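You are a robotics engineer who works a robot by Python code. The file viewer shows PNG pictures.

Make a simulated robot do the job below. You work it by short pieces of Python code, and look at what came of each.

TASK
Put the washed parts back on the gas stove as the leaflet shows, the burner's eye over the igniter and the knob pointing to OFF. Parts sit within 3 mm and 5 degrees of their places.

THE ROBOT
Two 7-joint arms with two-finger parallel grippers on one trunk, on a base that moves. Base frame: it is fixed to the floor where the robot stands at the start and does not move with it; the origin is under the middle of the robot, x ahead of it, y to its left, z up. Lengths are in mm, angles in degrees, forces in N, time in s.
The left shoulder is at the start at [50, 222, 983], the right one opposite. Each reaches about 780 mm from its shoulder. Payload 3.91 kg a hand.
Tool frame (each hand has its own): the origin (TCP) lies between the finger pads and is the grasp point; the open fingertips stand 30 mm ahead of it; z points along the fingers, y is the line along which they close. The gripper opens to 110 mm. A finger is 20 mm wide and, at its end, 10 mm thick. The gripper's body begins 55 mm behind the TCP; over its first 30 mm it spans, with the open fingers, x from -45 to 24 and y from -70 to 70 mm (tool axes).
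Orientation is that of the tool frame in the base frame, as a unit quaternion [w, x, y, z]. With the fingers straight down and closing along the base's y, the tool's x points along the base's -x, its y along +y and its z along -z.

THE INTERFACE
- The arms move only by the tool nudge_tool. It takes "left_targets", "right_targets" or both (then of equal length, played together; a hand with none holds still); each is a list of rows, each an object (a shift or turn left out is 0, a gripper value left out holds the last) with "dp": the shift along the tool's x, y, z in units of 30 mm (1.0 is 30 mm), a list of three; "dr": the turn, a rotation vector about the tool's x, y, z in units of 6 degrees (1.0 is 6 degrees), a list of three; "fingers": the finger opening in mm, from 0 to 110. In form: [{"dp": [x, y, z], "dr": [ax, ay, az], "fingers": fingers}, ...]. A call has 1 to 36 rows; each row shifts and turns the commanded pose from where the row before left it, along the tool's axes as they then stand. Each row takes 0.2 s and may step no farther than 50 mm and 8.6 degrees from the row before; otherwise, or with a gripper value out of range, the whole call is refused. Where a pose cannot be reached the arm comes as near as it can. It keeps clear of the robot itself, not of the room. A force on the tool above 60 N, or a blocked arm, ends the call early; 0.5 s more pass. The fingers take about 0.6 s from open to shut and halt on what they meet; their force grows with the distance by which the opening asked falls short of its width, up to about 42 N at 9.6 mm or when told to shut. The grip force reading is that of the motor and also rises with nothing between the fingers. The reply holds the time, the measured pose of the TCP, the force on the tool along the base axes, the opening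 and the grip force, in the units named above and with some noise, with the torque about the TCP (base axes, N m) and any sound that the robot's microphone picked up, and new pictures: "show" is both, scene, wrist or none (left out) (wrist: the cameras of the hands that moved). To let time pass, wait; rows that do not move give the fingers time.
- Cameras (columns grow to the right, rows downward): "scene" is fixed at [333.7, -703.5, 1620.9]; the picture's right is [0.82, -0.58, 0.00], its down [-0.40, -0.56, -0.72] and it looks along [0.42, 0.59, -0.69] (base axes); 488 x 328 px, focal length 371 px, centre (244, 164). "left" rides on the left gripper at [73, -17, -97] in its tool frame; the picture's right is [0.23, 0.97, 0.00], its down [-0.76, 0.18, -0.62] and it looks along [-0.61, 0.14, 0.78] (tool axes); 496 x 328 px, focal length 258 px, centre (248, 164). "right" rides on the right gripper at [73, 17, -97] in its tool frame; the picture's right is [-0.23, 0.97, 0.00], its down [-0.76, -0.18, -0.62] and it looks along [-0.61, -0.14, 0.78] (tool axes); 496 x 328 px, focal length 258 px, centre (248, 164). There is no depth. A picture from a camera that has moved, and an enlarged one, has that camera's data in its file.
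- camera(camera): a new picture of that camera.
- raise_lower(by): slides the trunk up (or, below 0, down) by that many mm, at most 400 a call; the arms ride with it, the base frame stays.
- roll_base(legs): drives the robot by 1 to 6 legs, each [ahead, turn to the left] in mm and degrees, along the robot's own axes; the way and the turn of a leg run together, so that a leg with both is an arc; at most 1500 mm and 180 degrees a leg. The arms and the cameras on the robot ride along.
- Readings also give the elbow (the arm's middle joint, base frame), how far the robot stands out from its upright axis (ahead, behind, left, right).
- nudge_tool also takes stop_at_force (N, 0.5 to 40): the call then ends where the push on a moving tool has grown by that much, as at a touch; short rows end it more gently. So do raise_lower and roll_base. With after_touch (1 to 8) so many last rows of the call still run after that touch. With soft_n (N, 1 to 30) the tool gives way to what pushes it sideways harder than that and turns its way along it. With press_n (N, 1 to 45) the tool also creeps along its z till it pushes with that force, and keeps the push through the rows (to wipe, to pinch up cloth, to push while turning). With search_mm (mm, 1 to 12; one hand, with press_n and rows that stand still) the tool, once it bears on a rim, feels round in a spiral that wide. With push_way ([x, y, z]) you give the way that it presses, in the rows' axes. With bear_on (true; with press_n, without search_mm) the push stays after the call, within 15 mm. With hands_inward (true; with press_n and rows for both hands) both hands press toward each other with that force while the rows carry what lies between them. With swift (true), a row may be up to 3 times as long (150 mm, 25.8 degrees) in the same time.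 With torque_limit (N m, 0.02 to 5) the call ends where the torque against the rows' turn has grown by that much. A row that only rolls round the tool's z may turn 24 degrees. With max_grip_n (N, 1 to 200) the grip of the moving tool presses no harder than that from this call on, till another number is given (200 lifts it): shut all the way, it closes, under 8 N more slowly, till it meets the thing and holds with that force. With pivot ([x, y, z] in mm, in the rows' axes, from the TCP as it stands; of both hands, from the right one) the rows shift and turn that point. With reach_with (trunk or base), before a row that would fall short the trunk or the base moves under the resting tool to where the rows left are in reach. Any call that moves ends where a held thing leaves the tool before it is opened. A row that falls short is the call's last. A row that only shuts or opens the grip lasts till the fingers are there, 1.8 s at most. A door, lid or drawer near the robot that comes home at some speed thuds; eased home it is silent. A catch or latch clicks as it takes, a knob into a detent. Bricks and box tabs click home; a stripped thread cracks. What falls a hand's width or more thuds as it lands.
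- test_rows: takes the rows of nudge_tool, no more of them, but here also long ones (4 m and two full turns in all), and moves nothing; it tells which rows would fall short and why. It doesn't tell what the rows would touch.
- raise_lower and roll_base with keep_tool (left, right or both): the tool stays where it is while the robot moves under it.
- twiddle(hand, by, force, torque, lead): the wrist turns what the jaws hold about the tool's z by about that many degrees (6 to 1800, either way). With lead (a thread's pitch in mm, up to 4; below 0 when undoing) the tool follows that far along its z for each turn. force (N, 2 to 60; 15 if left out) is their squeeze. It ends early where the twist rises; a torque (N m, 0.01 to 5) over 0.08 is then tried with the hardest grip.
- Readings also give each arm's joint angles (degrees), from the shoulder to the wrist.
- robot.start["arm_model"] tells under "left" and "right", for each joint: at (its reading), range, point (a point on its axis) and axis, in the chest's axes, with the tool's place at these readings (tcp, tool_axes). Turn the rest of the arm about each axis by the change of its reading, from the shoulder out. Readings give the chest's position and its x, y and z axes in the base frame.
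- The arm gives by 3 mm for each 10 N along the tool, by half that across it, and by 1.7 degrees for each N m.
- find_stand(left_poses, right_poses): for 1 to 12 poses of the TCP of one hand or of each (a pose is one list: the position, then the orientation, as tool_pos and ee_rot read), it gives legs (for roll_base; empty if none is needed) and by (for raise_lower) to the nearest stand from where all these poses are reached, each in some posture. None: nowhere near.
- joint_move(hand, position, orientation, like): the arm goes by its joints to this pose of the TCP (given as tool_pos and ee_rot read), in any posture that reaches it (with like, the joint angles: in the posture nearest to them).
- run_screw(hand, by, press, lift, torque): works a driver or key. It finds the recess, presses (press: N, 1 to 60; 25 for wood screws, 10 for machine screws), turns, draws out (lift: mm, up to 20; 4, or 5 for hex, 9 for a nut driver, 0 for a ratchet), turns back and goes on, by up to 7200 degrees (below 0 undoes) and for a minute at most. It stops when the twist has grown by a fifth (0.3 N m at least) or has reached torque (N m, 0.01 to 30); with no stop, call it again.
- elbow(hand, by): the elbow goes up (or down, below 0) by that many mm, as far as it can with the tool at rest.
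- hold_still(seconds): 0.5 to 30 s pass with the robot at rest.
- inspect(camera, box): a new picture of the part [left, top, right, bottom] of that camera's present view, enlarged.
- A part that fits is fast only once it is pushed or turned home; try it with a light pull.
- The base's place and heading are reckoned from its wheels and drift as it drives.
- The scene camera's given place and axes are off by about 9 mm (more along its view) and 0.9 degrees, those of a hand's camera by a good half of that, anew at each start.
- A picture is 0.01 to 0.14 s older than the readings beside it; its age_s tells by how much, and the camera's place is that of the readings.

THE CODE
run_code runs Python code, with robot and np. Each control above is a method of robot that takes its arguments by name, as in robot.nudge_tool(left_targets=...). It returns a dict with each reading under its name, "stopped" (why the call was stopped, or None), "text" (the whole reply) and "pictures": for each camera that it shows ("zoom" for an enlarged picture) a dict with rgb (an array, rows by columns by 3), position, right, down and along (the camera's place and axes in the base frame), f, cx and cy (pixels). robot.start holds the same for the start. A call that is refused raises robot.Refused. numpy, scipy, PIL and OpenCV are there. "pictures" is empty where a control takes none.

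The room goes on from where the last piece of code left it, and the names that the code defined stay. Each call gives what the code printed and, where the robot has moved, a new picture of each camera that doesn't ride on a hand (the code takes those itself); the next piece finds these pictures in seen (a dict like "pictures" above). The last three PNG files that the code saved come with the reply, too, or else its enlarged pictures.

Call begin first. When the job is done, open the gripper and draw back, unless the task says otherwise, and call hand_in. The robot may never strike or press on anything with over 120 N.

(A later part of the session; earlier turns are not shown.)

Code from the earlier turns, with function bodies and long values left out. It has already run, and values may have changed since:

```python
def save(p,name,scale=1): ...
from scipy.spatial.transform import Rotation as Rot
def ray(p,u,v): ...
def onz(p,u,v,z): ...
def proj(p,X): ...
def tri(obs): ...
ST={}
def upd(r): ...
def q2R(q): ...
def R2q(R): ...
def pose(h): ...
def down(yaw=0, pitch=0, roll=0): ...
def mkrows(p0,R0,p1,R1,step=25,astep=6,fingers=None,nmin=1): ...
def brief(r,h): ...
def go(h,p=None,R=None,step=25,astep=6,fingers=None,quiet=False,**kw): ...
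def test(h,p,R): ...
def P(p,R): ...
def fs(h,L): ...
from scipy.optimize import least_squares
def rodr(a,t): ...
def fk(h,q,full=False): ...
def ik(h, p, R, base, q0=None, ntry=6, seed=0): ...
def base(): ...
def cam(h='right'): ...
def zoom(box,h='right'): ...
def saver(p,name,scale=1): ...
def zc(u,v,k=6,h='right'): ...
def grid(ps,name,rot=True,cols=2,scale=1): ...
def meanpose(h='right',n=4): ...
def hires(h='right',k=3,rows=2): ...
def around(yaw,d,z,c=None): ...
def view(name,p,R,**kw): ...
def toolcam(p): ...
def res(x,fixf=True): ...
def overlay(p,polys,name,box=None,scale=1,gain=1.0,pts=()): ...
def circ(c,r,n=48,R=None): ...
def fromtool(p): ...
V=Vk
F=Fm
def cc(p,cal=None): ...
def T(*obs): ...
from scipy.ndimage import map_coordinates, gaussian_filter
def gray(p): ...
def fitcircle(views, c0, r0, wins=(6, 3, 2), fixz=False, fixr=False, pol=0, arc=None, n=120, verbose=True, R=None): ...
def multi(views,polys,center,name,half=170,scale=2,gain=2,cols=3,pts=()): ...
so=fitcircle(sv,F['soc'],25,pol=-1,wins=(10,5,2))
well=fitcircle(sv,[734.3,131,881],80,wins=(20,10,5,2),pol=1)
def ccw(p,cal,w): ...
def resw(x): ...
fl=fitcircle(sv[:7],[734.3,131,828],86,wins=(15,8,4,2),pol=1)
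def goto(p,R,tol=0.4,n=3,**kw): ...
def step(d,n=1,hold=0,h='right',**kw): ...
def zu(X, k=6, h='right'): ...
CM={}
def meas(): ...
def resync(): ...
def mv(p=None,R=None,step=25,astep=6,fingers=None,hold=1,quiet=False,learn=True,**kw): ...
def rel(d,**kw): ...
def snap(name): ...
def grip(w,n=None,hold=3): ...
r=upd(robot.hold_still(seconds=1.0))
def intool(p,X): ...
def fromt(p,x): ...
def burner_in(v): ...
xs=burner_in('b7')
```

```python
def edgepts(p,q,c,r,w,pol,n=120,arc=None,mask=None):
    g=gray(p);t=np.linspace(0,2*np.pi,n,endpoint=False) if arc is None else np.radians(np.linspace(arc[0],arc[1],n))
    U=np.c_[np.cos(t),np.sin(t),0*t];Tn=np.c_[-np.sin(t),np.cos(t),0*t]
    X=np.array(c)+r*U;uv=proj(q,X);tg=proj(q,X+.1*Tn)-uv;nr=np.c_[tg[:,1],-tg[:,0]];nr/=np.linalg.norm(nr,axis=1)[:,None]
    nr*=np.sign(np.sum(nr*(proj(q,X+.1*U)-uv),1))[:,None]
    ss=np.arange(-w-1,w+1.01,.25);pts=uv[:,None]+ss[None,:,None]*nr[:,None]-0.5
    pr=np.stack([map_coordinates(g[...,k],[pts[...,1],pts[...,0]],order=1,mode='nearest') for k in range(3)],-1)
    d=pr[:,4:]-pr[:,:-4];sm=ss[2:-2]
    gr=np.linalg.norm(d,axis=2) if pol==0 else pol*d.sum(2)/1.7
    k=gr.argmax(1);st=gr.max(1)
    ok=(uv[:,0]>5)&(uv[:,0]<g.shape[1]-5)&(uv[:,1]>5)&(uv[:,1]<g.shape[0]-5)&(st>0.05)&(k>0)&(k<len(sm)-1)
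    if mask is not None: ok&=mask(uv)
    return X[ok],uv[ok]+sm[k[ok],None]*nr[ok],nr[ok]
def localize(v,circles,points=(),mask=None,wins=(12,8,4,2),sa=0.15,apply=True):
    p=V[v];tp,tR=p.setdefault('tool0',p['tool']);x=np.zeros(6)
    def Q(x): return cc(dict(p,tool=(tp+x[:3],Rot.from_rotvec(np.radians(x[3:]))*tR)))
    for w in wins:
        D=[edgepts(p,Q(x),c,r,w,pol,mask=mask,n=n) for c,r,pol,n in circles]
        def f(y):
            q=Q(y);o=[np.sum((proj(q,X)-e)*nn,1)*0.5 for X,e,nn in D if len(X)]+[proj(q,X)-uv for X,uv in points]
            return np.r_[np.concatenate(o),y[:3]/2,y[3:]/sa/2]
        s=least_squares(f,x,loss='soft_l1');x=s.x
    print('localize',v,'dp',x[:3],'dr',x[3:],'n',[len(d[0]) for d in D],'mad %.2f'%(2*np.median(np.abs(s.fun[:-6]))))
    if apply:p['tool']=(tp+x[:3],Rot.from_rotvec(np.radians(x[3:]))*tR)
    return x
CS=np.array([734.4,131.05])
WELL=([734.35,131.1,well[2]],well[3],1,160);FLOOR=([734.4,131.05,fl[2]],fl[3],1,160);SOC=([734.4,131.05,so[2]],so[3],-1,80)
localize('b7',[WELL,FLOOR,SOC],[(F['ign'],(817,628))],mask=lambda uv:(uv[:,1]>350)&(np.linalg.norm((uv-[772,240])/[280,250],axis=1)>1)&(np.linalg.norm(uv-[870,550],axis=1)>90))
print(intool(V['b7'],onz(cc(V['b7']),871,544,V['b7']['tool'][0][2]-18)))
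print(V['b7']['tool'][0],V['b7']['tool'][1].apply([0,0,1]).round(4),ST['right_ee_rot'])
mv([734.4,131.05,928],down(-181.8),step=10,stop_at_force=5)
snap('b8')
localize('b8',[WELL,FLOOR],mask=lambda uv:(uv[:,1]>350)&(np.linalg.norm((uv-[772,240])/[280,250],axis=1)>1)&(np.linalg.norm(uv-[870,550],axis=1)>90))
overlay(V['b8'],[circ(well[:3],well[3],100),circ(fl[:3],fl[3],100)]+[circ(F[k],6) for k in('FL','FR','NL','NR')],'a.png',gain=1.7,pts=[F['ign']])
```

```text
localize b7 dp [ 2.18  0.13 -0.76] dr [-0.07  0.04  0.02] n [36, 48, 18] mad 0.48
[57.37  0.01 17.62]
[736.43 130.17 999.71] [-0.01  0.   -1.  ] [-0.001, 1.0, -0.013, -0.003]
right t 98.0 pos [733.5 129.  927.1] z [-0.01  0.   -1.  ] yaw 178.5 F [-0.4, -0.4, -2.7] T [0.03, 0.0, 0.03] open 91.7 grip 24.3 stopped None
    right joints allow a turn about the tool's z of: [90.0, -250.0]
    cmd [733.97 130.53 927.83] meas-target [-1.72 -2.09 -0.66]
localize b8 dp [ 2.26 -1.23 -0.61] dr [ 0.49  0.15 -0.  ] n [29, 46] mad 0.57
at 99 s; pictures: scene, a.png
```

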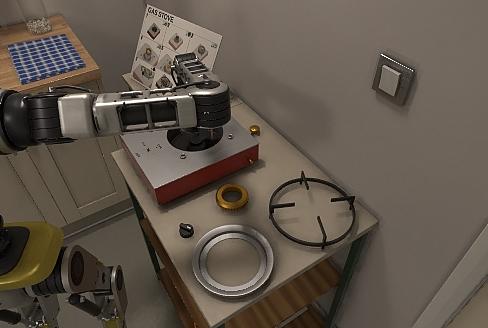

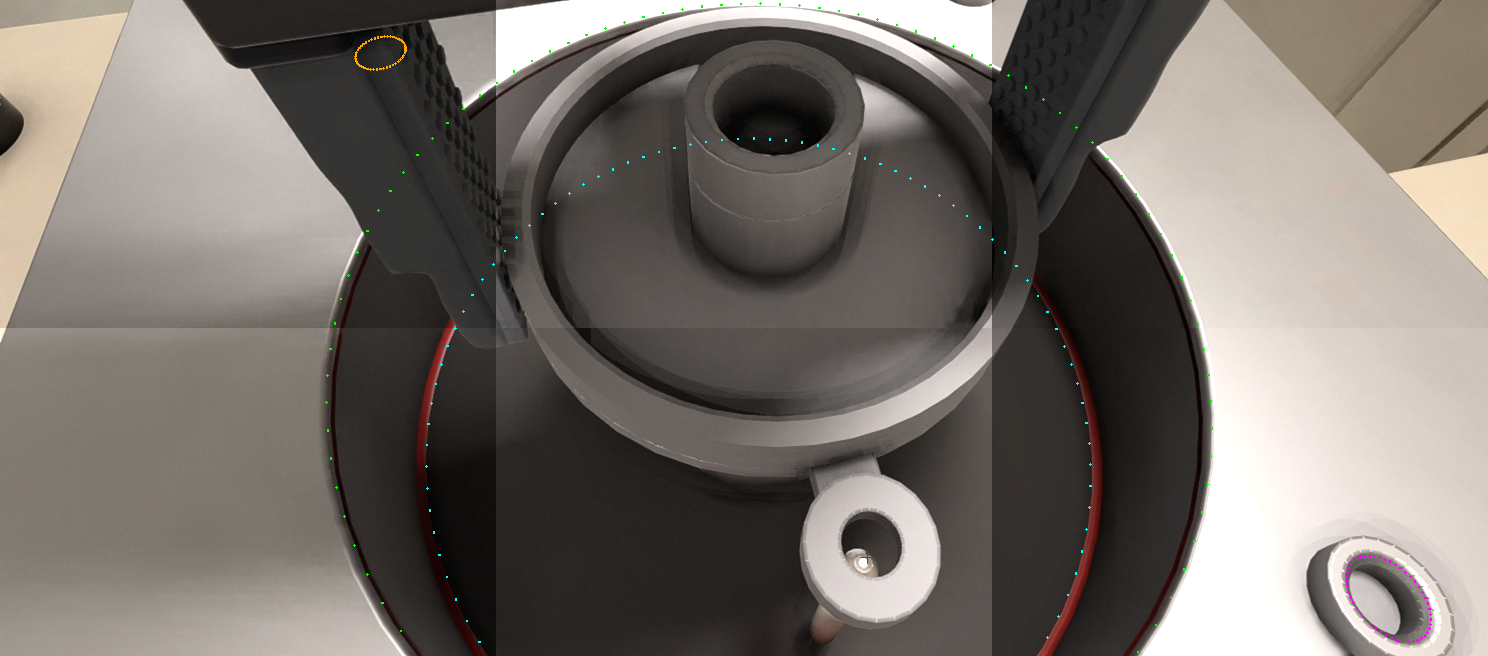

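```python
mk=lambda uv:(np.linalg.norm((uv-[772,240])/[280,250],axis=1)>1)&(np.linalg.norm(uv-[870,550],axis=1)>90)&((uv[:,1]>350)|(uv[:,0]<345)|(uv[:,0]>1120)|((uv[:,1]<100)&(uv[:,0]>480)&(uv[:,0]<980)))
def bcheck(v,ign=None,fl_=None):
    pts=[]
    if ign: pts.append((F['ign'],ign))
    if fl_: pts.append((F['FL'],fl_))
    localize(v,[WELL,FLOOR],pts,mask=mk)
    p=V[v];print('tool',p['tool'][0],p['tool'][1].apply([0,0,1]).round(4))
    print('stem err',fromt(p,[-0.6,-0.4,71])-[*CS,846.5],'eye err',fromt(p,[57.4,0,18])-F['ign'])
    if ign: print('ign in tool',intool(p,onz(cc(p),*ign,894)))
bcheck('b8',(863,562),(1388,598))
```

```text
localize b8 dp [ 2.71 -0.46  2.52] dr [ 0.3   0.7  -0.28] n [60, 19] mad 0.59
tool [736.04 129.29 930.11] [-0.02  0.01 -1.  ]
stem err [-0.24 -0.82 12.63] eye err [ 1.05 -1.69 17.02]
ign in tool [56.65 -1.55 35.08]
at 99 s; pictures: none, as the robot has not moved
```

```python
mv(CM['p']+[-0.7,1.3,-8],Rot.from_euler('y',-0.4,degrees=True)*CM['R'],step=2,stop_at_force=4,learn=False)
z=zu(F['ign'],5);save(z,'a.png',1.5)
```

```text
right t 99.9 pos [733.8 131.  918.2] z [ 0. -0. -1.] yaw 178.5 F [0.1, 0.4, -3.4] T [0.03, 0.05, 0.0] open 91.7 grip 23.9 stopped None
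    right joints allow a turn about the tool's z of: [90.0, -250.0]
    cmd [733.27 131.83 919.83] meas-target [-1.   -1.27 -1.04]
at 100 s; pictures: scene, a.png
```

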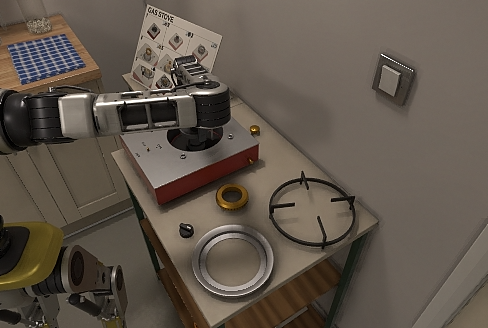

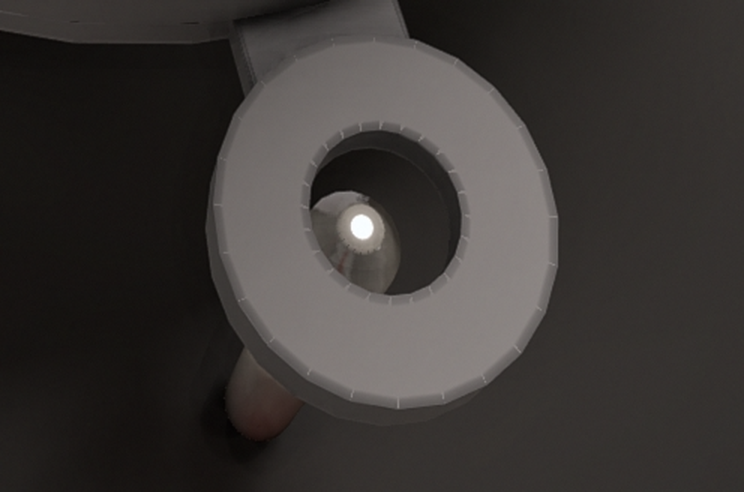

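```python
print(intool(z,onz(cc(z),362/1.5,227/1.5,z['tool'][0][2]-25.5)))
r=mv(CM['p']+[0,0,-12],step=1.5,stop_at_force=5,learn=False)
if not r['stopped']:
    r=mv(CM['p']+[0,0,-16],step=1.2,stop_at_force=6,learn=False)
r=upd(robot.hold_still(seconds=0.6));print(r['right_ft_force'],r['right_ft_torque'],r['right_tool_pos'])
snap('b9');save(V['b9'],'a.png')
```

```text
[56.53 -0.11 25.62]
right t 101.9 pos [733.9 131.3 906.5] z [-0.   -0.01 -1.  ] yaw 178.4 F [-0.7, -1.6, -2.2] T [-0.15, 0.11, -0.05] open 91.7 grip 24.4 stopped None
    right joints allow a turn about the tool's z of: [90.0, -250.0]
    cmd [733.27 131.83 907.83] meas-target [-0.48 -0.29 -1.49]
RESYNC [-0.75 -0.87  8.53]
right t 104.2 pos [734.  131.6 900.4] z [ 0. -0. -1.] yaw 178.5 F [-0.3, -1.0, -2.1] T [0.01, 0.03, -0.01] open 91.7 grip 24.3 stopped stopped in row 9 (right hand): the force on the tool changed by as much as was asked; the commanded pose now lies on the row's line, as far along as the tool got
    right joints allow a turn about the tool's z of: [90.0, -250.0] | stopped in row 9 (right hand): the force on the tool changed by as much as was asked; the commanded pose now lies on the row's line, as far along as the tool got
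    cmd [732.52 130.96 900.37] meas-target [-0.75 -0.87  8.53]
[-1.3, -1.3, -2.6] [-0.07, 0.06, 0.01] [734.1, 131.8, 900.4]
at 105 s; pictures: scene, a.png
```

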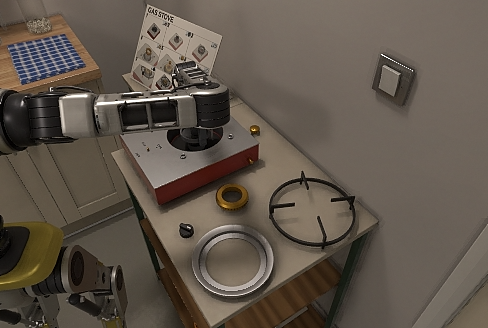

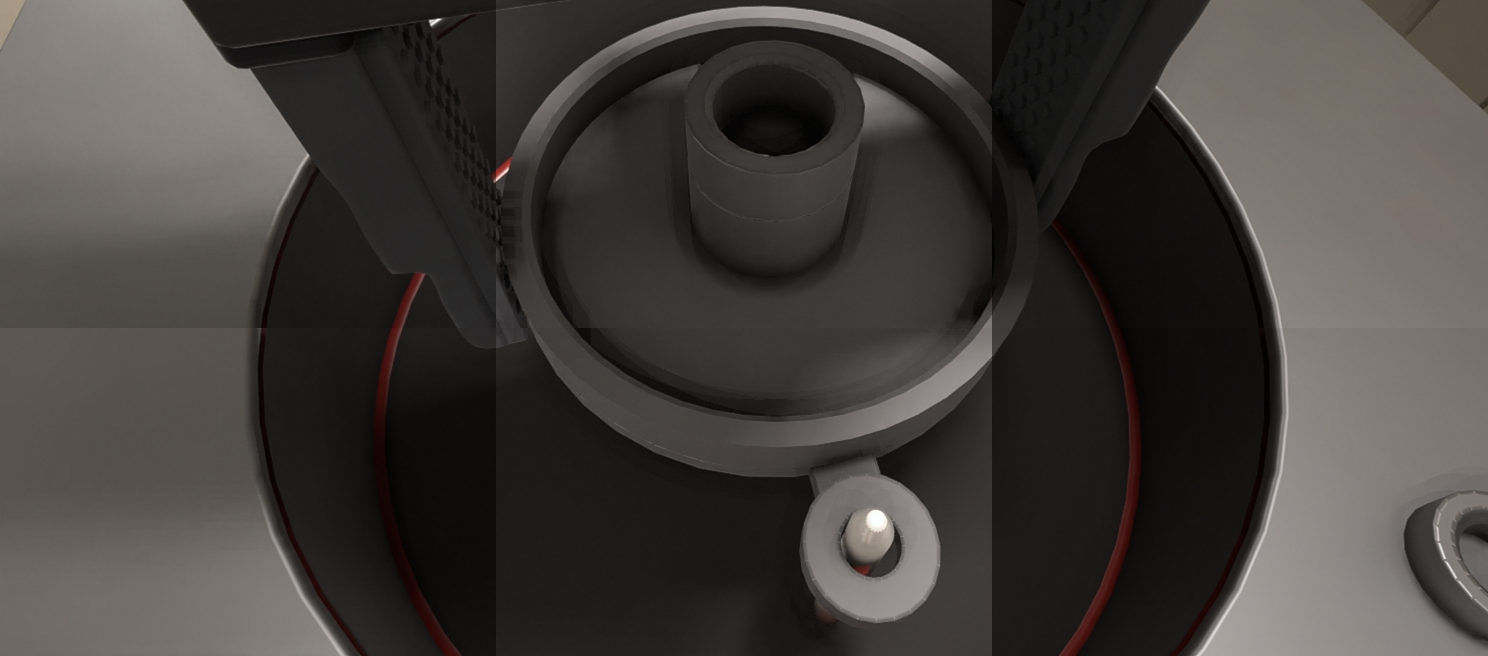

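```python
def F0(t=0.6):
    r=upd(robot.hold_still(seconds=t));print('F',r['right_ft_force'],'T',r['right_ft_torque'],'pos',r['right_tool_pos']);return np.array(r['right_ft_force'])
rel([0,0,-1.6],learn=False,quiet=True);f=F0()
if f[2]<0.5: rel([0,0,-1.0],learn=False,quiet=True);f=F0()
if f[2]>0:
    grip(96,hold=1);grip(108,hold=1)
    rel([0,0,70],step=12)
    mv(around(-181.8,40,985))
    snap('b10');save(V['b10'],'a.png')
```

```text
F [0.1, -0.6, 2.9] T [-0.04, 0.07, 0.0] pos [734.0, 131.6, 900.4]
right t 107.6 pos [734.  131.5 900.4] z [ 0. -0. -1.] yaw 178.4 F [0.3, 1.0, -1.0] T [0.03, 0.0, -0.01] open 95.7 grip 0.1 stopped None
    right joints allow a turn about the tool's z of: [90.0, -250.0]
right t 108.4 pos [733.9 131.4 900.4] z [ 0. -0. -1.] yaw 178.4 F [0.7, 0.2, 0.0] T [-0.01, -0.04, 0.02] open 107.9 grip 0.1 stopped None
    right joints allow a turn about the tool's z of: [90.0, -250.0]
right t 110.3 pos [733.9 130.4 970.6] z [ 0. -0. -1.] yaw 178.4 F [-0.4, -0.5, -0.5] T [-0.01, 0.02, -0.01] open 107.9 grip 0.0 stopped None
    right joints allow a turn about the tool's z of: [90.0, -250.0]
    cmd [732.56 130.57 969.83] meas-target [ 0.07 -0.78  2.12]
right t 111.1 pos [771.  119.  986.1] z [ 0. -0. -1.] yaw 178.4 F [0.6, -0.1, -0.5] T [0.01, 0.04, -0.02] open 107.9 grip 0.0 stopped None
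    right joints allow a turn about the tool's z of: [100.0, -240.0]
    cmd [770.07 118.82 985.49] meas-target [0.26 0.24 1.46]
at 112 s; pictures: scene, a.png
```

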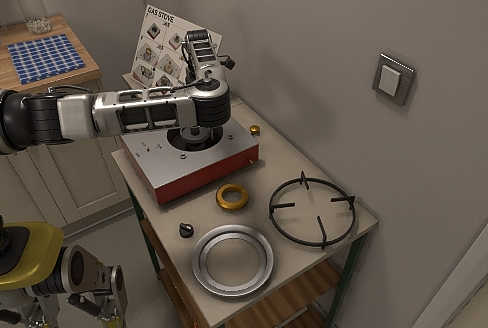

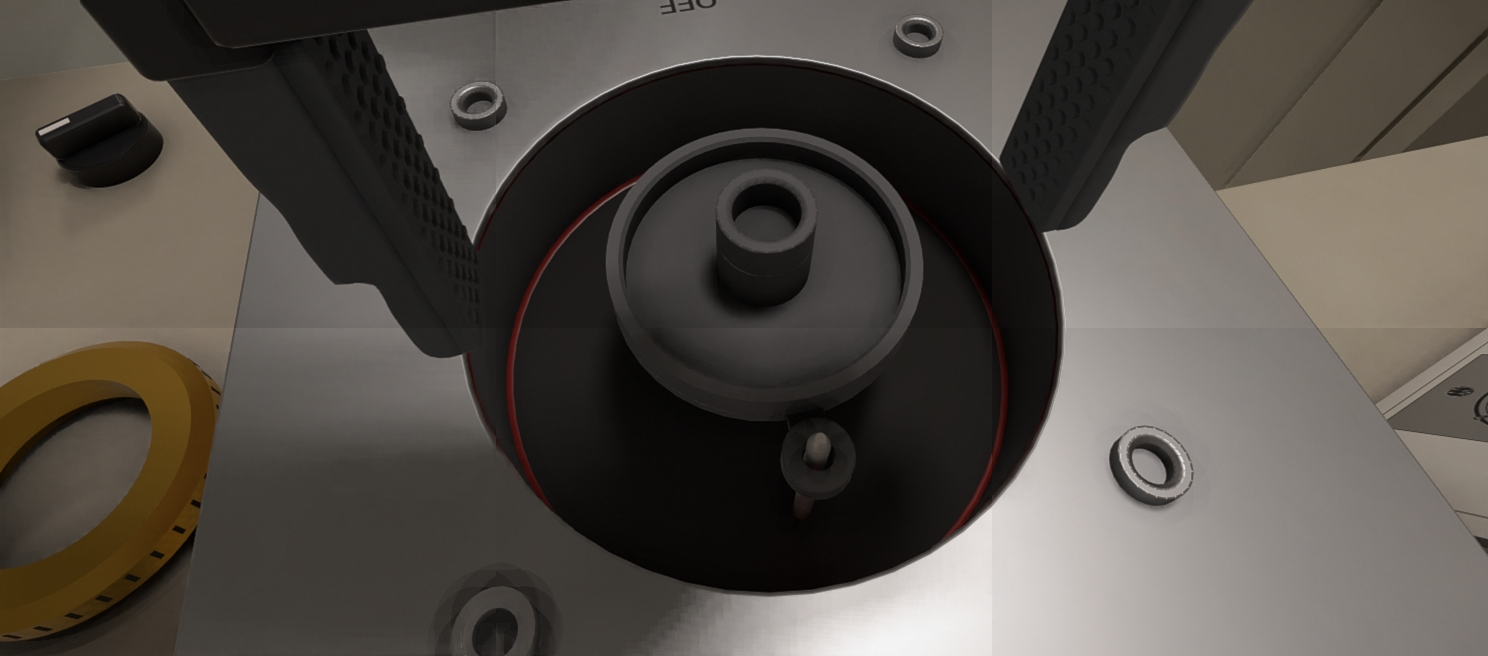

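```python
localize('b10',[WELL,FLOOR],[(F['NR'],(477,100)),(F['NL'],(918,33)),(F['FL'],(1153,463))])
bt=fitcircle(['b10'],[*CS,910],13.8,wins=(10,6,3,2),fixz=True);br=fitcircle(['b10'],[*CS,888],41.3,wins=(10,6,3,2),fixz=True,pol=1)
grip(110,hold=0)
mv([730,60,1040],down(-90),quiet=True)
TR=np.array([590,-285,815.])
print(base())
for yaw in (-90,-45,0,45,90): print(yaw,ik('right',[590,-285,900],down(yaw),base(),q0=ST['right_joint angles'],ntry=2)[0])
mv([690,-100,1020],down(-90),quiet=True)
test('right',around(-90,60,980,TR),down(-90))
test('right',around(-135,60,980,TR),down(-135))
```

```text
localize b10 dp [ 1.67 -0.69  0.23] dr [ 0.09  0.06 -0.03] n [140, 104] mad 0.44
c [734.48 131.2  910.  ] r 13.74 n [118] mad 0.49
c [734.47 131.42 888.  ] r 41.67 n [113] mad 0.49
right t 112.0 pos [770.4 118.3 986.3] z [ 0. -0. -1.] yaw 178.4 F [-0.4, 0.5, -0.1] T [0.0, 0.01, -0.05] open 107.9 grip 0.1 stopped None
    right joints allow a turn about the tool's z of: [100.0, -240.0]
(159.8, 49.2, 61.2, 1180.6)
-90 (np.float64(0.0), np.float64(7.7), array([  32.,  139., -124.,  113.,  -24.,   19., -121.]), array([ 501., -221., 1357.]))
-45 (np.float64(0.0), np.float64(2.5), array([  42.,  144., -124.,  113.,  130.,  -25.,   35.]), array([ 463., -247., 1347.]))
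0 (np.float64(0.0), np.float64(2.5), array([  42.,  144., -124.,  113.,  130.,  -25.,  -10.]), array([ 463., -247., 1347.]))
45 (np.float64(0.0), np.float64(25.5), array([ -18.,  122., -110.,  113.,   71.,   37.,   27.]), array([ 627., -108., 1315.]))
90 (np.float64(0.0), np.float64(15.6), array([  15.,  131., -122.,  113.,   30.,   19.,   12.]), array([ 556., -177., 1356.]))
right hand would fall short: row 2, 3, 4 (row 2: joint 2 at its end (1 is at the shoulder); short by 26.0 mm and 0.0 degrees; another posture of the arm reaches the last pose; with reach_with the robot looks for a place from which the rows are in reach)
right hand would fall short: row 3, 4, 5, 6 (row 3: joint 2 at its end (1 is at the shoulder); short by 13.0 mm and 4.0 degrees; another posture of the arm reaches the last pose; with reach_with the robot looks for a place from which the rows are in reach)
at 117 s; pictures: scene
```

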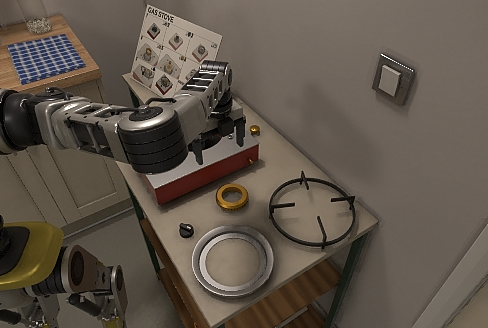

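```python
print(ST['right_joint angles'],ST['right_elbow'])
r=upd(robot.elbow(hand='right',by=150));brief(r,'right');print(ST['right_joint angles'],ST['right_elbow']);resync()
for yaw in(-135,-90,-45,0,45):
    print(yaw,end=' ');test('right',around(yaw,60,960,TR),down(yaw))
```

```text
[67.7, 137.1, -79.0, 120.7, -78.0, 77.9, -44.7] [475.5, -284.9, 1266.0]
right t 119.2 pos [ 689.8  -98.2 1019.7] z [-0.  0. -1.] yaw -90.3 F [0.1, -0.4, -0.5] T [-0.03, -0.01, -0.03] open 107.9 grip 0.1 stopped None
[24.5, 146.1, -72.8, 120.7, -49.4, 45.8, -62.2] [491.9, -185.7, 1400.5]
-135 right hand would fall short: row 3, 4, 5, 6 (row 3: joint 2 at its end (1 is at the shoulder); short by 11.0 mm and 2.0 degrees; another posture of the arm reaches the last pose; with reach_with the robot looks for a place from which the rows are in reach)
-90 right hand would fall short: row 2, 3, 4 (row 2: joint 2 at its end (1 is at the shoulder); short by 28.0 mm and 0.0 degrees; another posture of the arm reaches the last pose; with reach_with the robot looks for a place from which the rows are in reach)
-45 right hand would fall short: row 2, 3, 4, 5, 6 (row 2: joint 2 at its end (1 is at the shoulder); short by 16.0 mm and 3.0 degrees; another posture of the arm reaches the last pose; with reach_with the robot looks for a place from which the rows are in reach)
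0 right hand would fall short: row 3, 4, 5, 6, 7, 8, 9, 10, 11, 12 (row 3: joint 2 at its end (1 is at the shoulder); short by 7.0 mm and 2.0 degrees; another posture of the arm reaches the last pose; with reach_with the robot looks for a place from which the rows are in reach)
45 right hand would fall short: row 4, 5, 6, 7, 8, 9, 10, 11, 12, 13, 14, 15, 16, 17 (row 4: joint 2 at its end (1 is at the shoulder); short by 5.0 mm and 3.0 degrees; another posture of the arm reaches the last pose; with reach_with the robot looks for a place from which the rows are in reach)
at 119 s; pictures: scene
```

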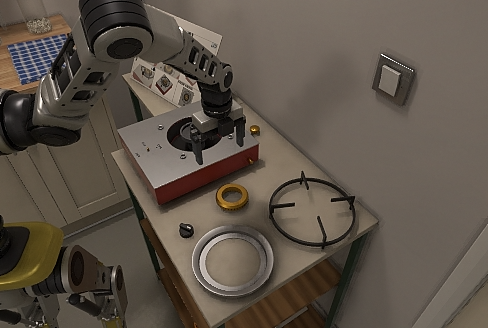

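```python
r=upd(robot.elbow(hand='right',by=-170));print(ST['right_joint angles'],ST['right_elbow']);resync()
mv([700,130,1040],down(0),quiet=True);print(ST['right_joint angles'])
r=upd(robot.roll_base(legs=[[0,-42]]));print(r['text']);resync()
```

```text
[75.9, 136.1, -80.7, 120.7, -81.3, 84.2, -44.0] [476.2, -290.7, 1233.6]
[72.7, 91.7, -64.1, 112.5, -86.2, 97.8, -97.7]
time_s: 127.5
left_tool_pos: [483.7, 288.1, 1368.6]
left_ee_rot: [0.0, -0.165, 0.986, 0.0]
left_ft_force: [0.7, -0.2, 0.0]
left_ft_torque: [0.0, -0.02, -0.01]
left_opening: 109.9
left_grip_force: 0.1
left_joint angles: [147.9, 19.8, -107.9, 66.2, -40.9, 114.9, -131.1]
left_elbow: [258.2, 404.4, 1421.5]
right_tool_pos: [617.0, -255.4, 1039.4]
right_ee_rot: [0.0, 0.361, 0.933, 0.0]
right_ft_force: [0.8, -1.2, -0.1]
right_ft_torque: [0.02, -0.01, -0.02]
right_opening: 107.9
right_grip_force: 0.0
right_joint angles: [72.6, 91.8, -64.0, 112.5, -86.2, 97.8, -97.6]
right_elbow: [386.4, -425.7, 1189.4]
trunk travel left (down, up): [-425.0, 57.0]
robot x, y, heading: [162.2, 44.5, 18.8]
stands out: [433.0, 293.0, 377.0, 578.0]
chest position: [160.6, 48.1, 1182.9]
chest axes: [[0.9461, 0.324, 0.0], [-0.324, 0.9461, 0.0], [0.0, 0.0, 1.0]]
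at 127 s; pictures: scene
```

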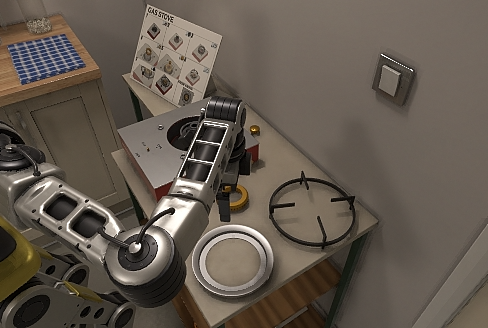

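```python
def view(name,p,R,**kw):
    r=mv(p,R,quiet=True,**kw);snap(name);print(name,CM['est'],ST['right_joint angles'],ST['right_elbow'])
view('t1',around(0,30,985,TR),down(0))
view('t2',around(-90,30,985,TR),down(-90))
test('right',around(-45,60,900,TR),down(-45,20))
view('t3',around(-45,60,900,TR),down(-45,20))
save(V['t1'],'a.png');save(V['t2'],'b.png');save(V['t3'],'c.png')
```

```text
t1 [ 560.8  -284.61  985.57] [66.0, 105.9, -72.2, 123.0, -87.5, 81.9, -143.3] [322.2, -439.1, 1216.6]
t2 [ 589.4  -255.02  985.61] [64.2, 97.0, -67.4, 119.4, -88.8, 86.2, -48.0] [365.6, -434.3, 1195.5]
every row is in reach
t3 [ 547.43 -242.49  899.98] [49.6, 95.5, -78.1, 137.5, -128.8, 76.4, -64.0] [373.3, -429.9, 1190.3]
at 137 s; pictures: scene, a.png, b.png, c.png
```

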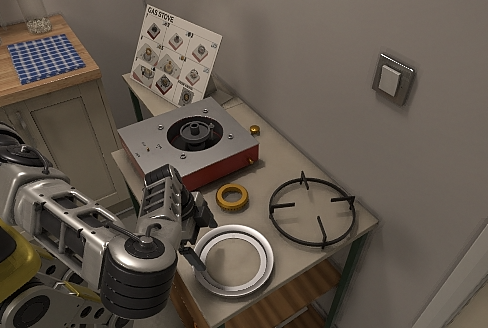

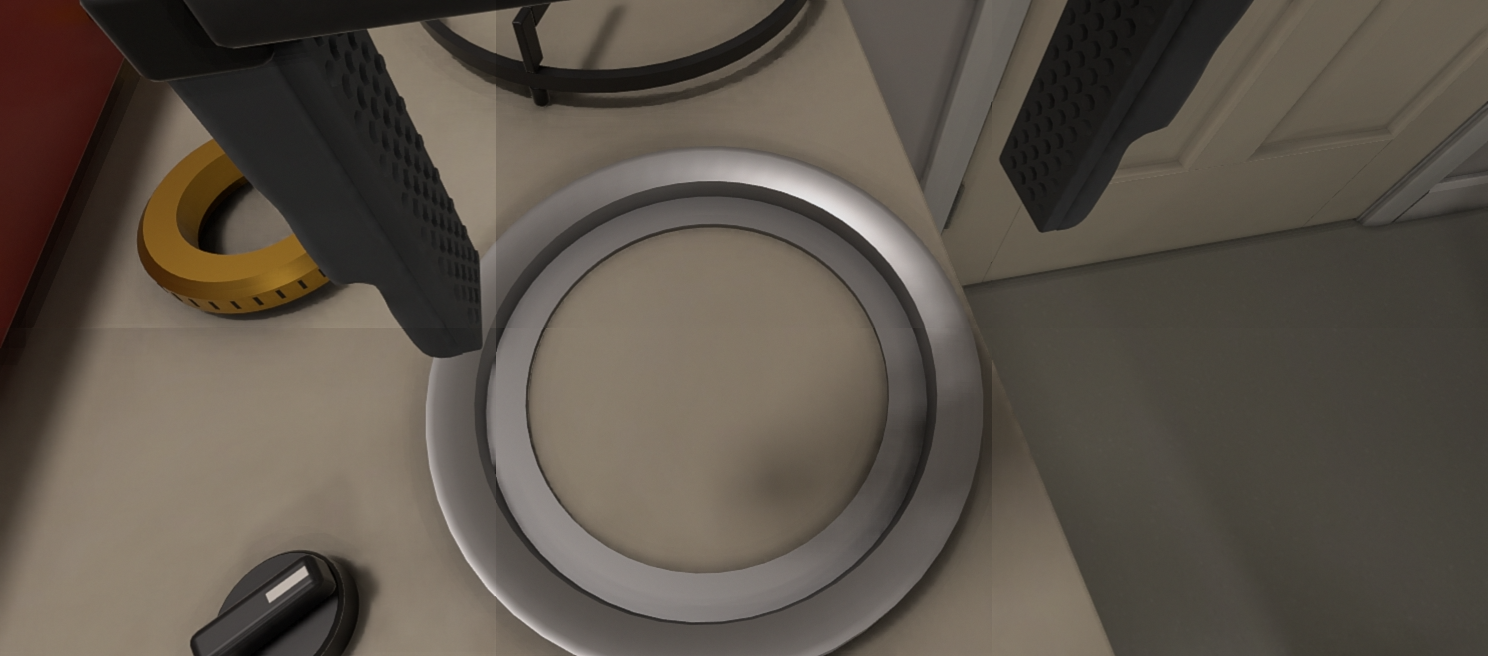

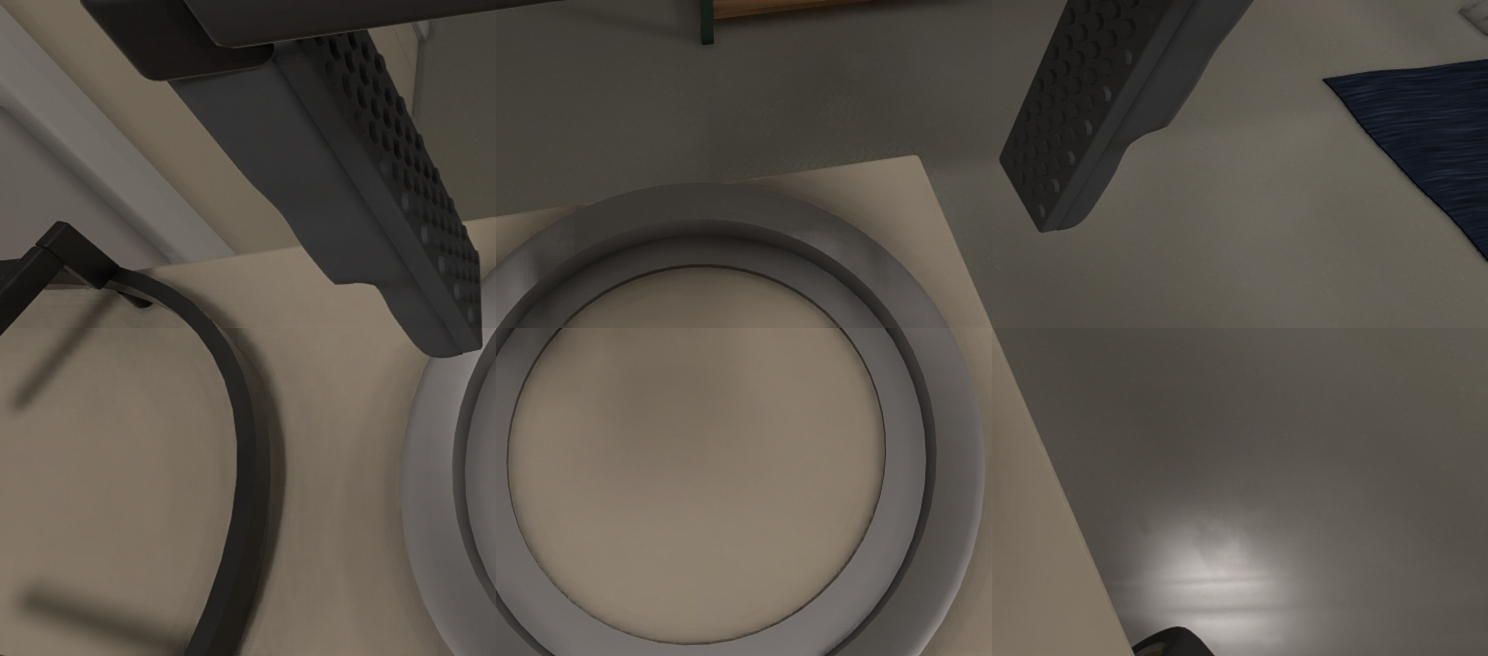

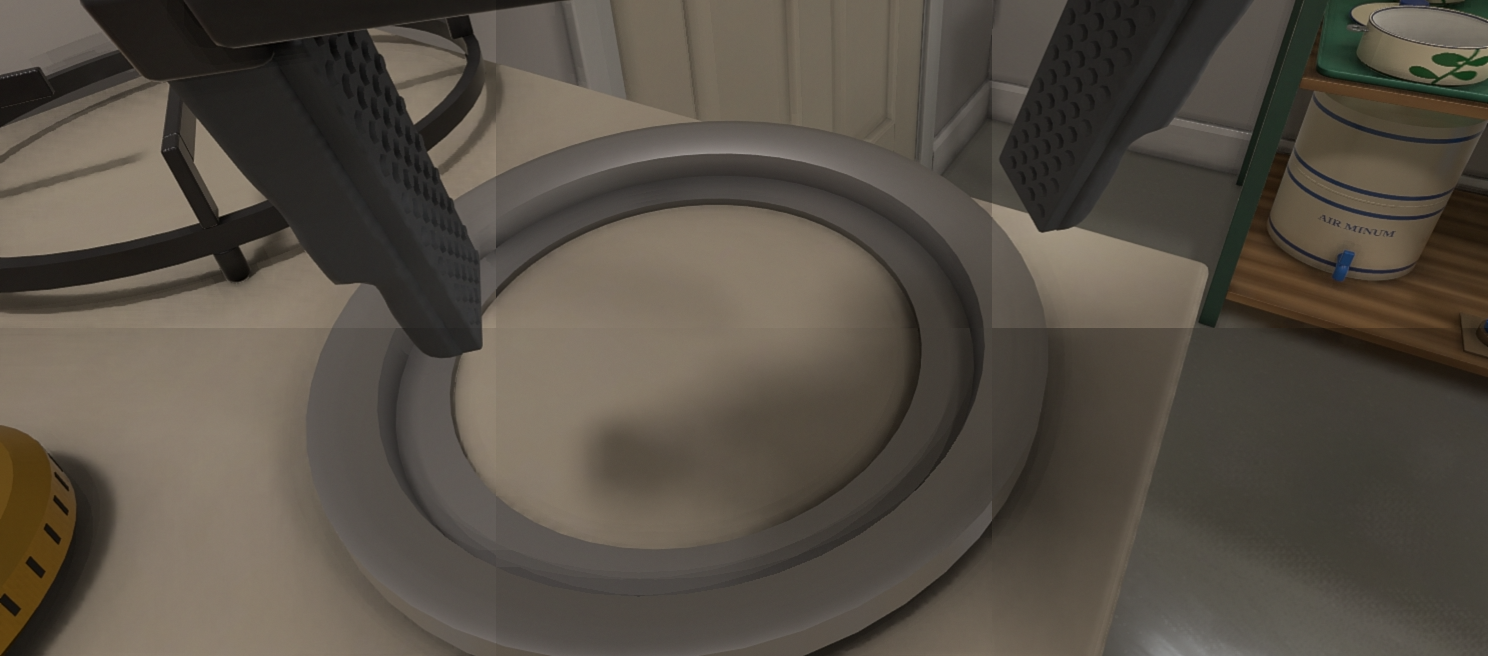

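```python
def circpts(obs,c0,r0,fixz=False):
    # obs: {view:[(u,v),...]} points on one level circle
    def f(x):
        o=[]
        for v,L in obs.items():
            q=cc(V[v])
            for u in L:o.append(np.linalg.norm(onz(q,*u,x[2])[:2]-x[:2])-x[3])
        return np.r_[o,(x[2]-c0[2])*(100 if fixz else 1e-3)]
    s=least_squares(f,np.r_[c0,r0]);print('pts',s.x,'res',np.abs(s.fun).max().round(2));return s.x
tv=['t1','t2','t3']
hole=circpts({'t1':[(710,224),(526,400),(888,395),(703,573)],'t2':[(700,264),(507,460),(886,445),(693,644)],'t3':[(718,199),(450,398),(921,350),(650,548)]},[590,-285,805],67)
stp=circpts({'t1':[(710,181),(476,410),(937,400),(703,623)],'t2':[(705,219),(453,470),(936,455)],'t3':[(722,153),(378,410),(984,345),(640,596)]},[590,-285,815],83)
outer=circpts({'t1':[(710,148),(426,420),(983,410)],'t2':[(705,183),(401,490),(985,470)],'t3':[(730,121),(306,430),(1047,345),(990,518)]},[590,-285,820],100)
low=circpts({'t1':[(710,196),(487,410),(927,400)],'t2':[(705,235),(465,470),(925,455)],'t3':[(722,175),(396,415),(975,345)]},[590,-285,808],83)
hole=fitcircle(tv,hole[:3],hole[3],wins=(3,2));stp=fitcircle(tv,stp[:3],stp[3],wins=(3,2));outer=fitcircle(tv,outer[:3],outer[3],wins=(3,2))
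print('table corner',T(('t2',918,156),('t3',1206,265)))
q=cc(V['t3']);z=zu([outer[0]-70,outer[1]-20,812],3);save(z,'b.png',2)
overlay(V['t3'],[circ(x[:3],x[3],100) for x in(hole,stp,outer,low)],'a.png',gain=1.7)
z=zoom([170,205,290,305],'scene');save(z,'c.png',2)
```

```text
pts [ 602.25 -277.52  801.48   68.03] res 0.84
pts [ 602.32 -277.83  811.32   83.88] res 0.64
pts [ 602.1  -277.49  816.55   99.1 ] res 1.15
pts [ 602.35 -277.75  802.03   82.37] res 0.5
c [ 602.2  -277.7   800.73] r 68.52 n [120, 120, 66] mad 0.54
c [ 602.53 -277.43  811.58] r 83.66 n [101, 80, 107] mad 0.67
c [ 602.09 -277.75  816.37] r 99.43 n [62, 78, 64] mad 0.49
table corner (array([ 476.19, -379.77,  799.42]), array([0.4, 0.4]))
at 137 s; pictures: b.png, a.png, c.png
```

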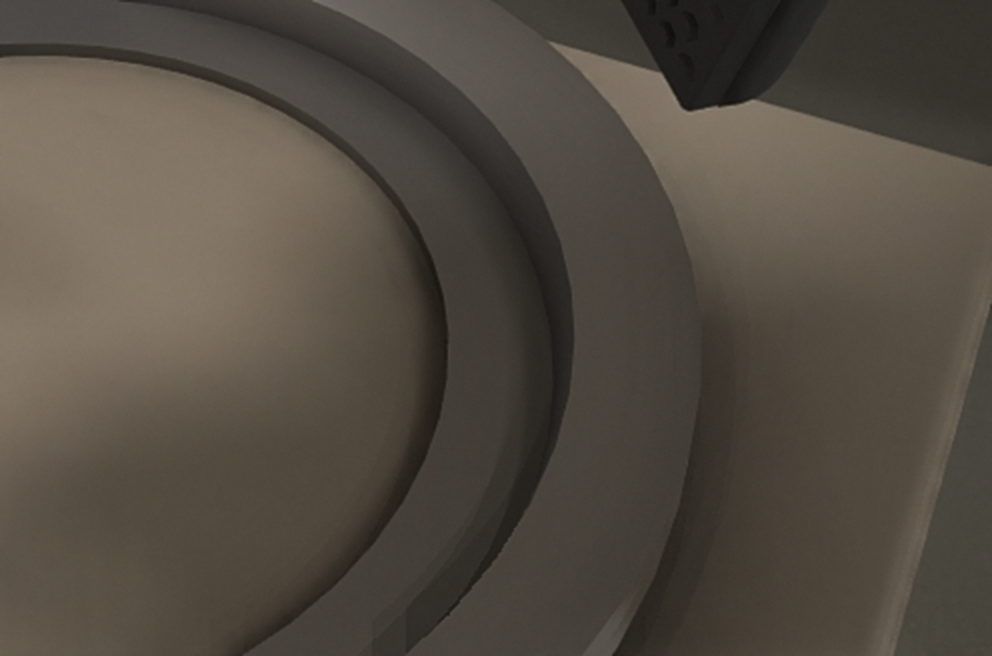

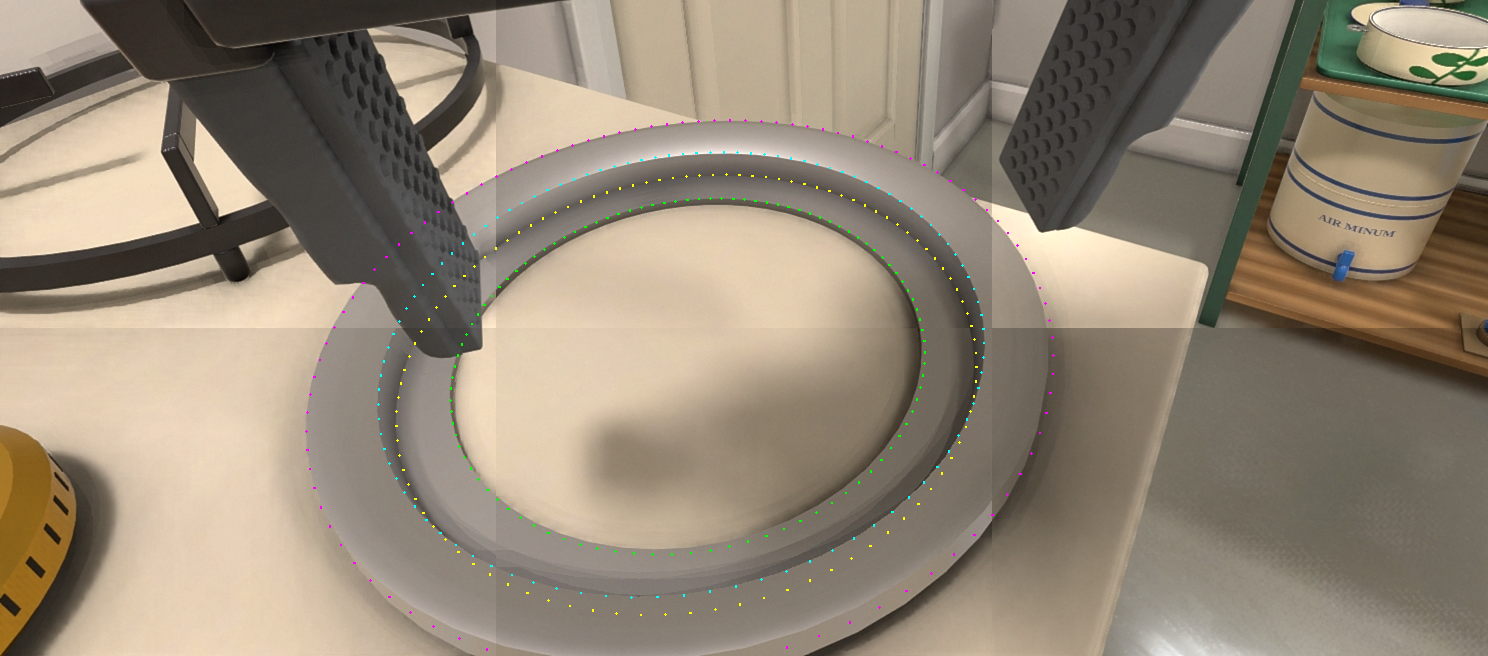

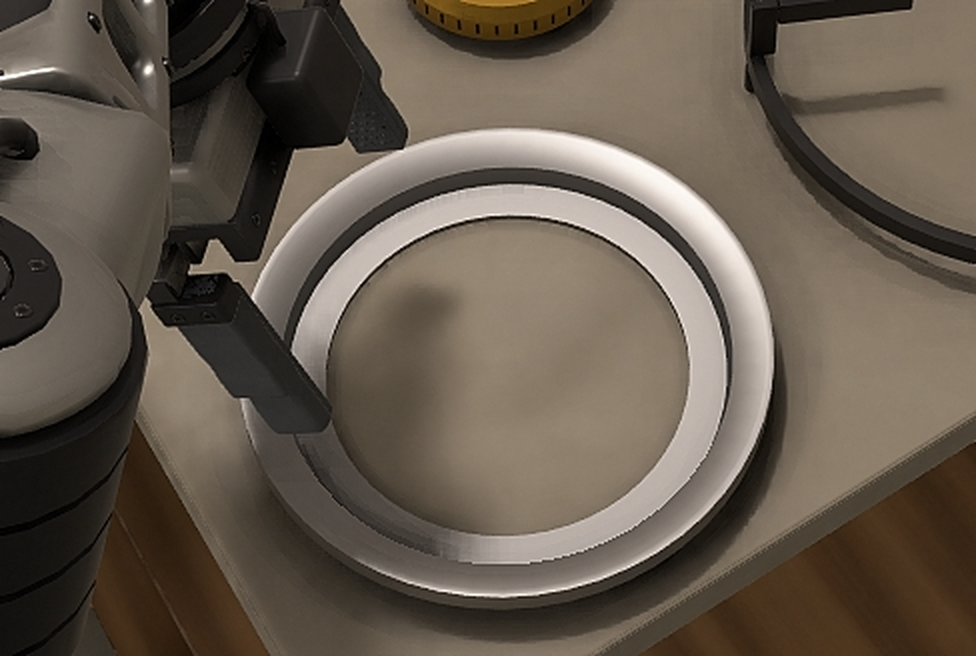

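```python
TRC=np.array([602.2,-277.7])
mv([580,-330,920],down(0),quiet=True,fingers=32)
mv([TRC[0],TRC[1]-91.3,865],down(0))
mv([TRC[0],TRC[1]-91.3,842],down(0),step=5,stop_at_force=4)
snap('t4')
h_=fitcircle(['t4'],hole[:3],hole[3],wins=(12,8,4,2),fixr=True);s_=fitcircle(['t4'],stp[:3],stp[3],wins=(12,8,4,2),fixr=True);o_=fitcircle(['t4'],outer[:3],outer[3],wins=(12,8,4,2),fixr=True)
overlay(V['t4'],[circ(x[:3],x[3],150) for x in(hole,stp,outer,low)],'a.png',gain=1.5)
```

```text
right t 140.3 pos [ 601.4 -368.1  864.7] z [-0.   -0.01 -1.  ] yaw -0.1 F [-0.6, -0.7, -0.4] T [0.03, 0.0, 0.03] open 31.8 grip 0.0 stopped None
    right joints allow a turn about the tool's z of: [330.0, -10.0]
    cmd [ 601.95 -368.62  864.99] meas-target [-1.02  1.53 -0.02]
right t 141.7 pos [ 603.1 -371.5  842.8] z [ 0.  0. -1.] yaw -0.1 F [0.7, -0.6, 0.2] T [-0.04, 0.0, 0.0] open 31.8 grip 0.1 stopped None
    right joints allow a turn about the tool's z of: [330.0, -10.0]
    cmd [ 602.37 -369.43  842.4 ] meas-target [ 0.68 -1.73  1.58]
c [ 604.33 -277.44  796.79] r 68.52 n [58] mad 0.35
c [ 602.95 -278.45  811.37] r 83.66 n [47] mad 0.29
c [ 604.31 -278.32  814.65] r 99.43 n [32] mad 0.44
at 142 s; pictures: scene, a.png
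```

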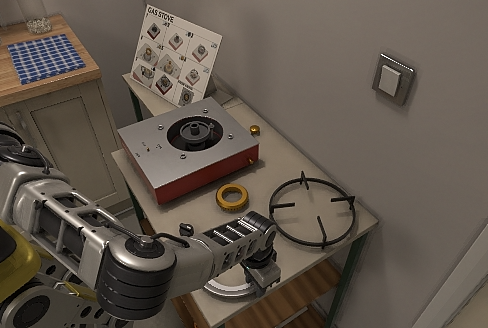

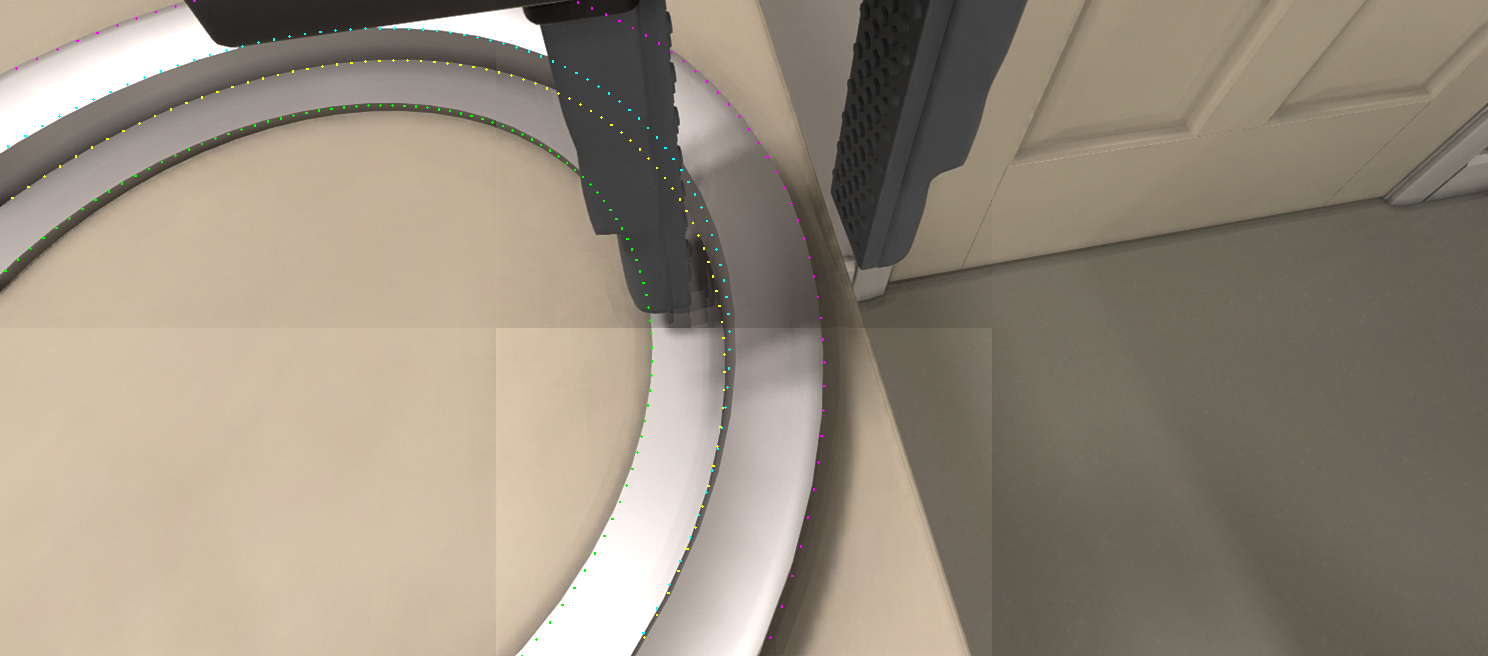

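```python
c0=CM['p'].copy()
r=mv(CM['p']+[0,0.6,-16],step=0.8,stop_at_force=2.5,learn=False)
F0()
```

```text
RESYNC [-0.44 -0.64  6.3 ]
right t 145.6 pos [ 602.6 -368.9  832.8] z [ 0. -0. -1.] yaw -0.1 F [0.1, 0.8, -0.3] T [0.04, 0.03, -0.02] open 31.8 grip 0.0 stopped stopped in row 14 (right hand): the force on the tool changed by as much as was asked; the commanded pose now lies on the row's line, as far along as the tool got
    right joints allow a turn about the tool's z of: [330.0, -10.0] | stopped in row 14 (right hand): the force on the tool changed by as much as was asked; the commanded pose now lies on the row's line, as far along as the tool got
    cmd [ 601.93 -369.47  832.7 ] meas-target [-0.44 -0.64  6.3 ]
F [0.3, 0.3, -0.4] T [0.01, 0.0, -0.05] pos [602.7, -368.8, 832.8]
at 146 s; pictures: scene
```

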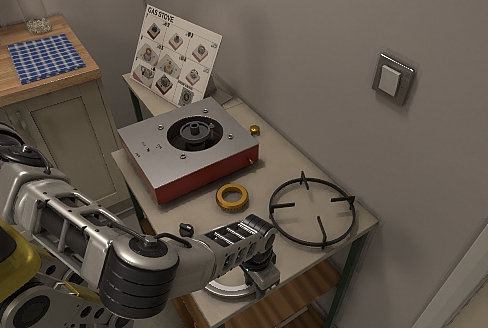

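```python
mv([602.3,-369.0,836.2],learn=False,quiet=True)
grip(22,hold=1)
grip(0,35)
F0()
snap('t5')
rel([0,0,20],step=4)
F0(1)
snap('t6')
def fit3(v,circles,c0,wins=(12,8,4,2),mask=None,R0=None):
    # pose of a round part (circles: (dz,r,pol)) : centre and tilt
    p=V[v];q=cc(p);x=np.r_[c0,0,0].astype(float) if R0 is None else np.r_[c0,R0]
    g=gray(p)
    def Rm(x):return Rot.from_rotvec(np.radians([x[3],x[4],0]))
    for w in wins:
        Ri=Rm(x);ql=dict(q,position=Ri.inv().apply(q['position']-x[:3]),**{k:Ri.inv().apply(q[k]) for k in('right','down','along')})
        D=[edgepts(p,ql,[0,0,dz],r,w,pol,n=200,mask=mask) for dz,r,pol in circles]
        f=lambda y:np.concatenate([np.sum((proj(q,y[:3]+Rm(y).apply(X))-e)*nn,1) for X,e,nn in D if len(X)])
        s=least_squares(f,x,loss='soft_l1' if w>4 else 'cauchy');x=s.x
    print(v,'centre',x[:3],'tilt about x,y',x[3:],'in tool',intool(p,x[:3]),'n',[len(d[0]) for d in D],'mad %.2f'%np.median(np.abs(s.fun)))
    return x,[x[:3]+Rm(x).apply(circ([0,0,dz],r,150)) for dz,r,pol in circles]
TCIR=[(-10.2,68.2,0),(0,83.7,0),(5,99.3,0)]
x5,pl=fit3('t5',TCIR,[*TRC,811.5])
x6,pl=fit3('t6',TCIR,[*TRC,829.5],wins=(25,16,8,4,2))
overlay(V['t6'],pl,'a.png',gain=1.4)
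```

```text
right t 147.5 pos [ 600.5 -370.5  835.2] z [ 0. -0. -1.] yaw -0.1 F [0.8, 0.2, -0.2] T [-0.01, -0.04, -0.01] open 22.1 grip 0.0 stopped None
    right joints allow a turn about the tool's z of: [330.0, -10.0]
right t 148.9 pos [ 600.7 -370.3  835.5] z [ 0.    0.01 -1.  ] yaw -0.0 F [-0.1, -0.8, 1.2] T [0.3, -0.05, 0.02] open 16.1 grip 30.7 stopped None
    right joints allow a turn about the tool's z of: [330.0, -10.0]
F [-0.5, 0.0, 1.9] T [0.3, -0.05, -0.02] pos [600.5, -370.3, 835.3]
right t 151.3 pos [ 602.3 -369.6  857.1] z [ 0.   -0.01 -1.  ] yaw -0.2 F [0.3, 0.0, -0.3] T [-0.05, 0.02, 0.05] open 15.6 grip 28.4 stopped None
    right joints allow a turn about the tool's z of: [330.0, -10.0]
    cmd [ 602.16 -369.2   856.84] meas-target [-0.29 -0.39  1.27]
F [-0.1, 0.6, 0.1] T [-0.02, 0.03, 0.01] pos [602.3, -369.7, 856.9]
t5 centre [ 603.78 -279.13  810.35] tilt about x,y [ 0.33 -0.06] in tool [-2.01 90.18 26.28] n [114, 43, 38] mad 0.29
t6 centre [ 608.51 -280.65  819.7 ] tilt about x,y [ 1.65 -3.07] in tool [-5.99 88.82 37.11] n [64, 30, 24] mad 0.86
at 153 s; pictures: scene, a.png
```

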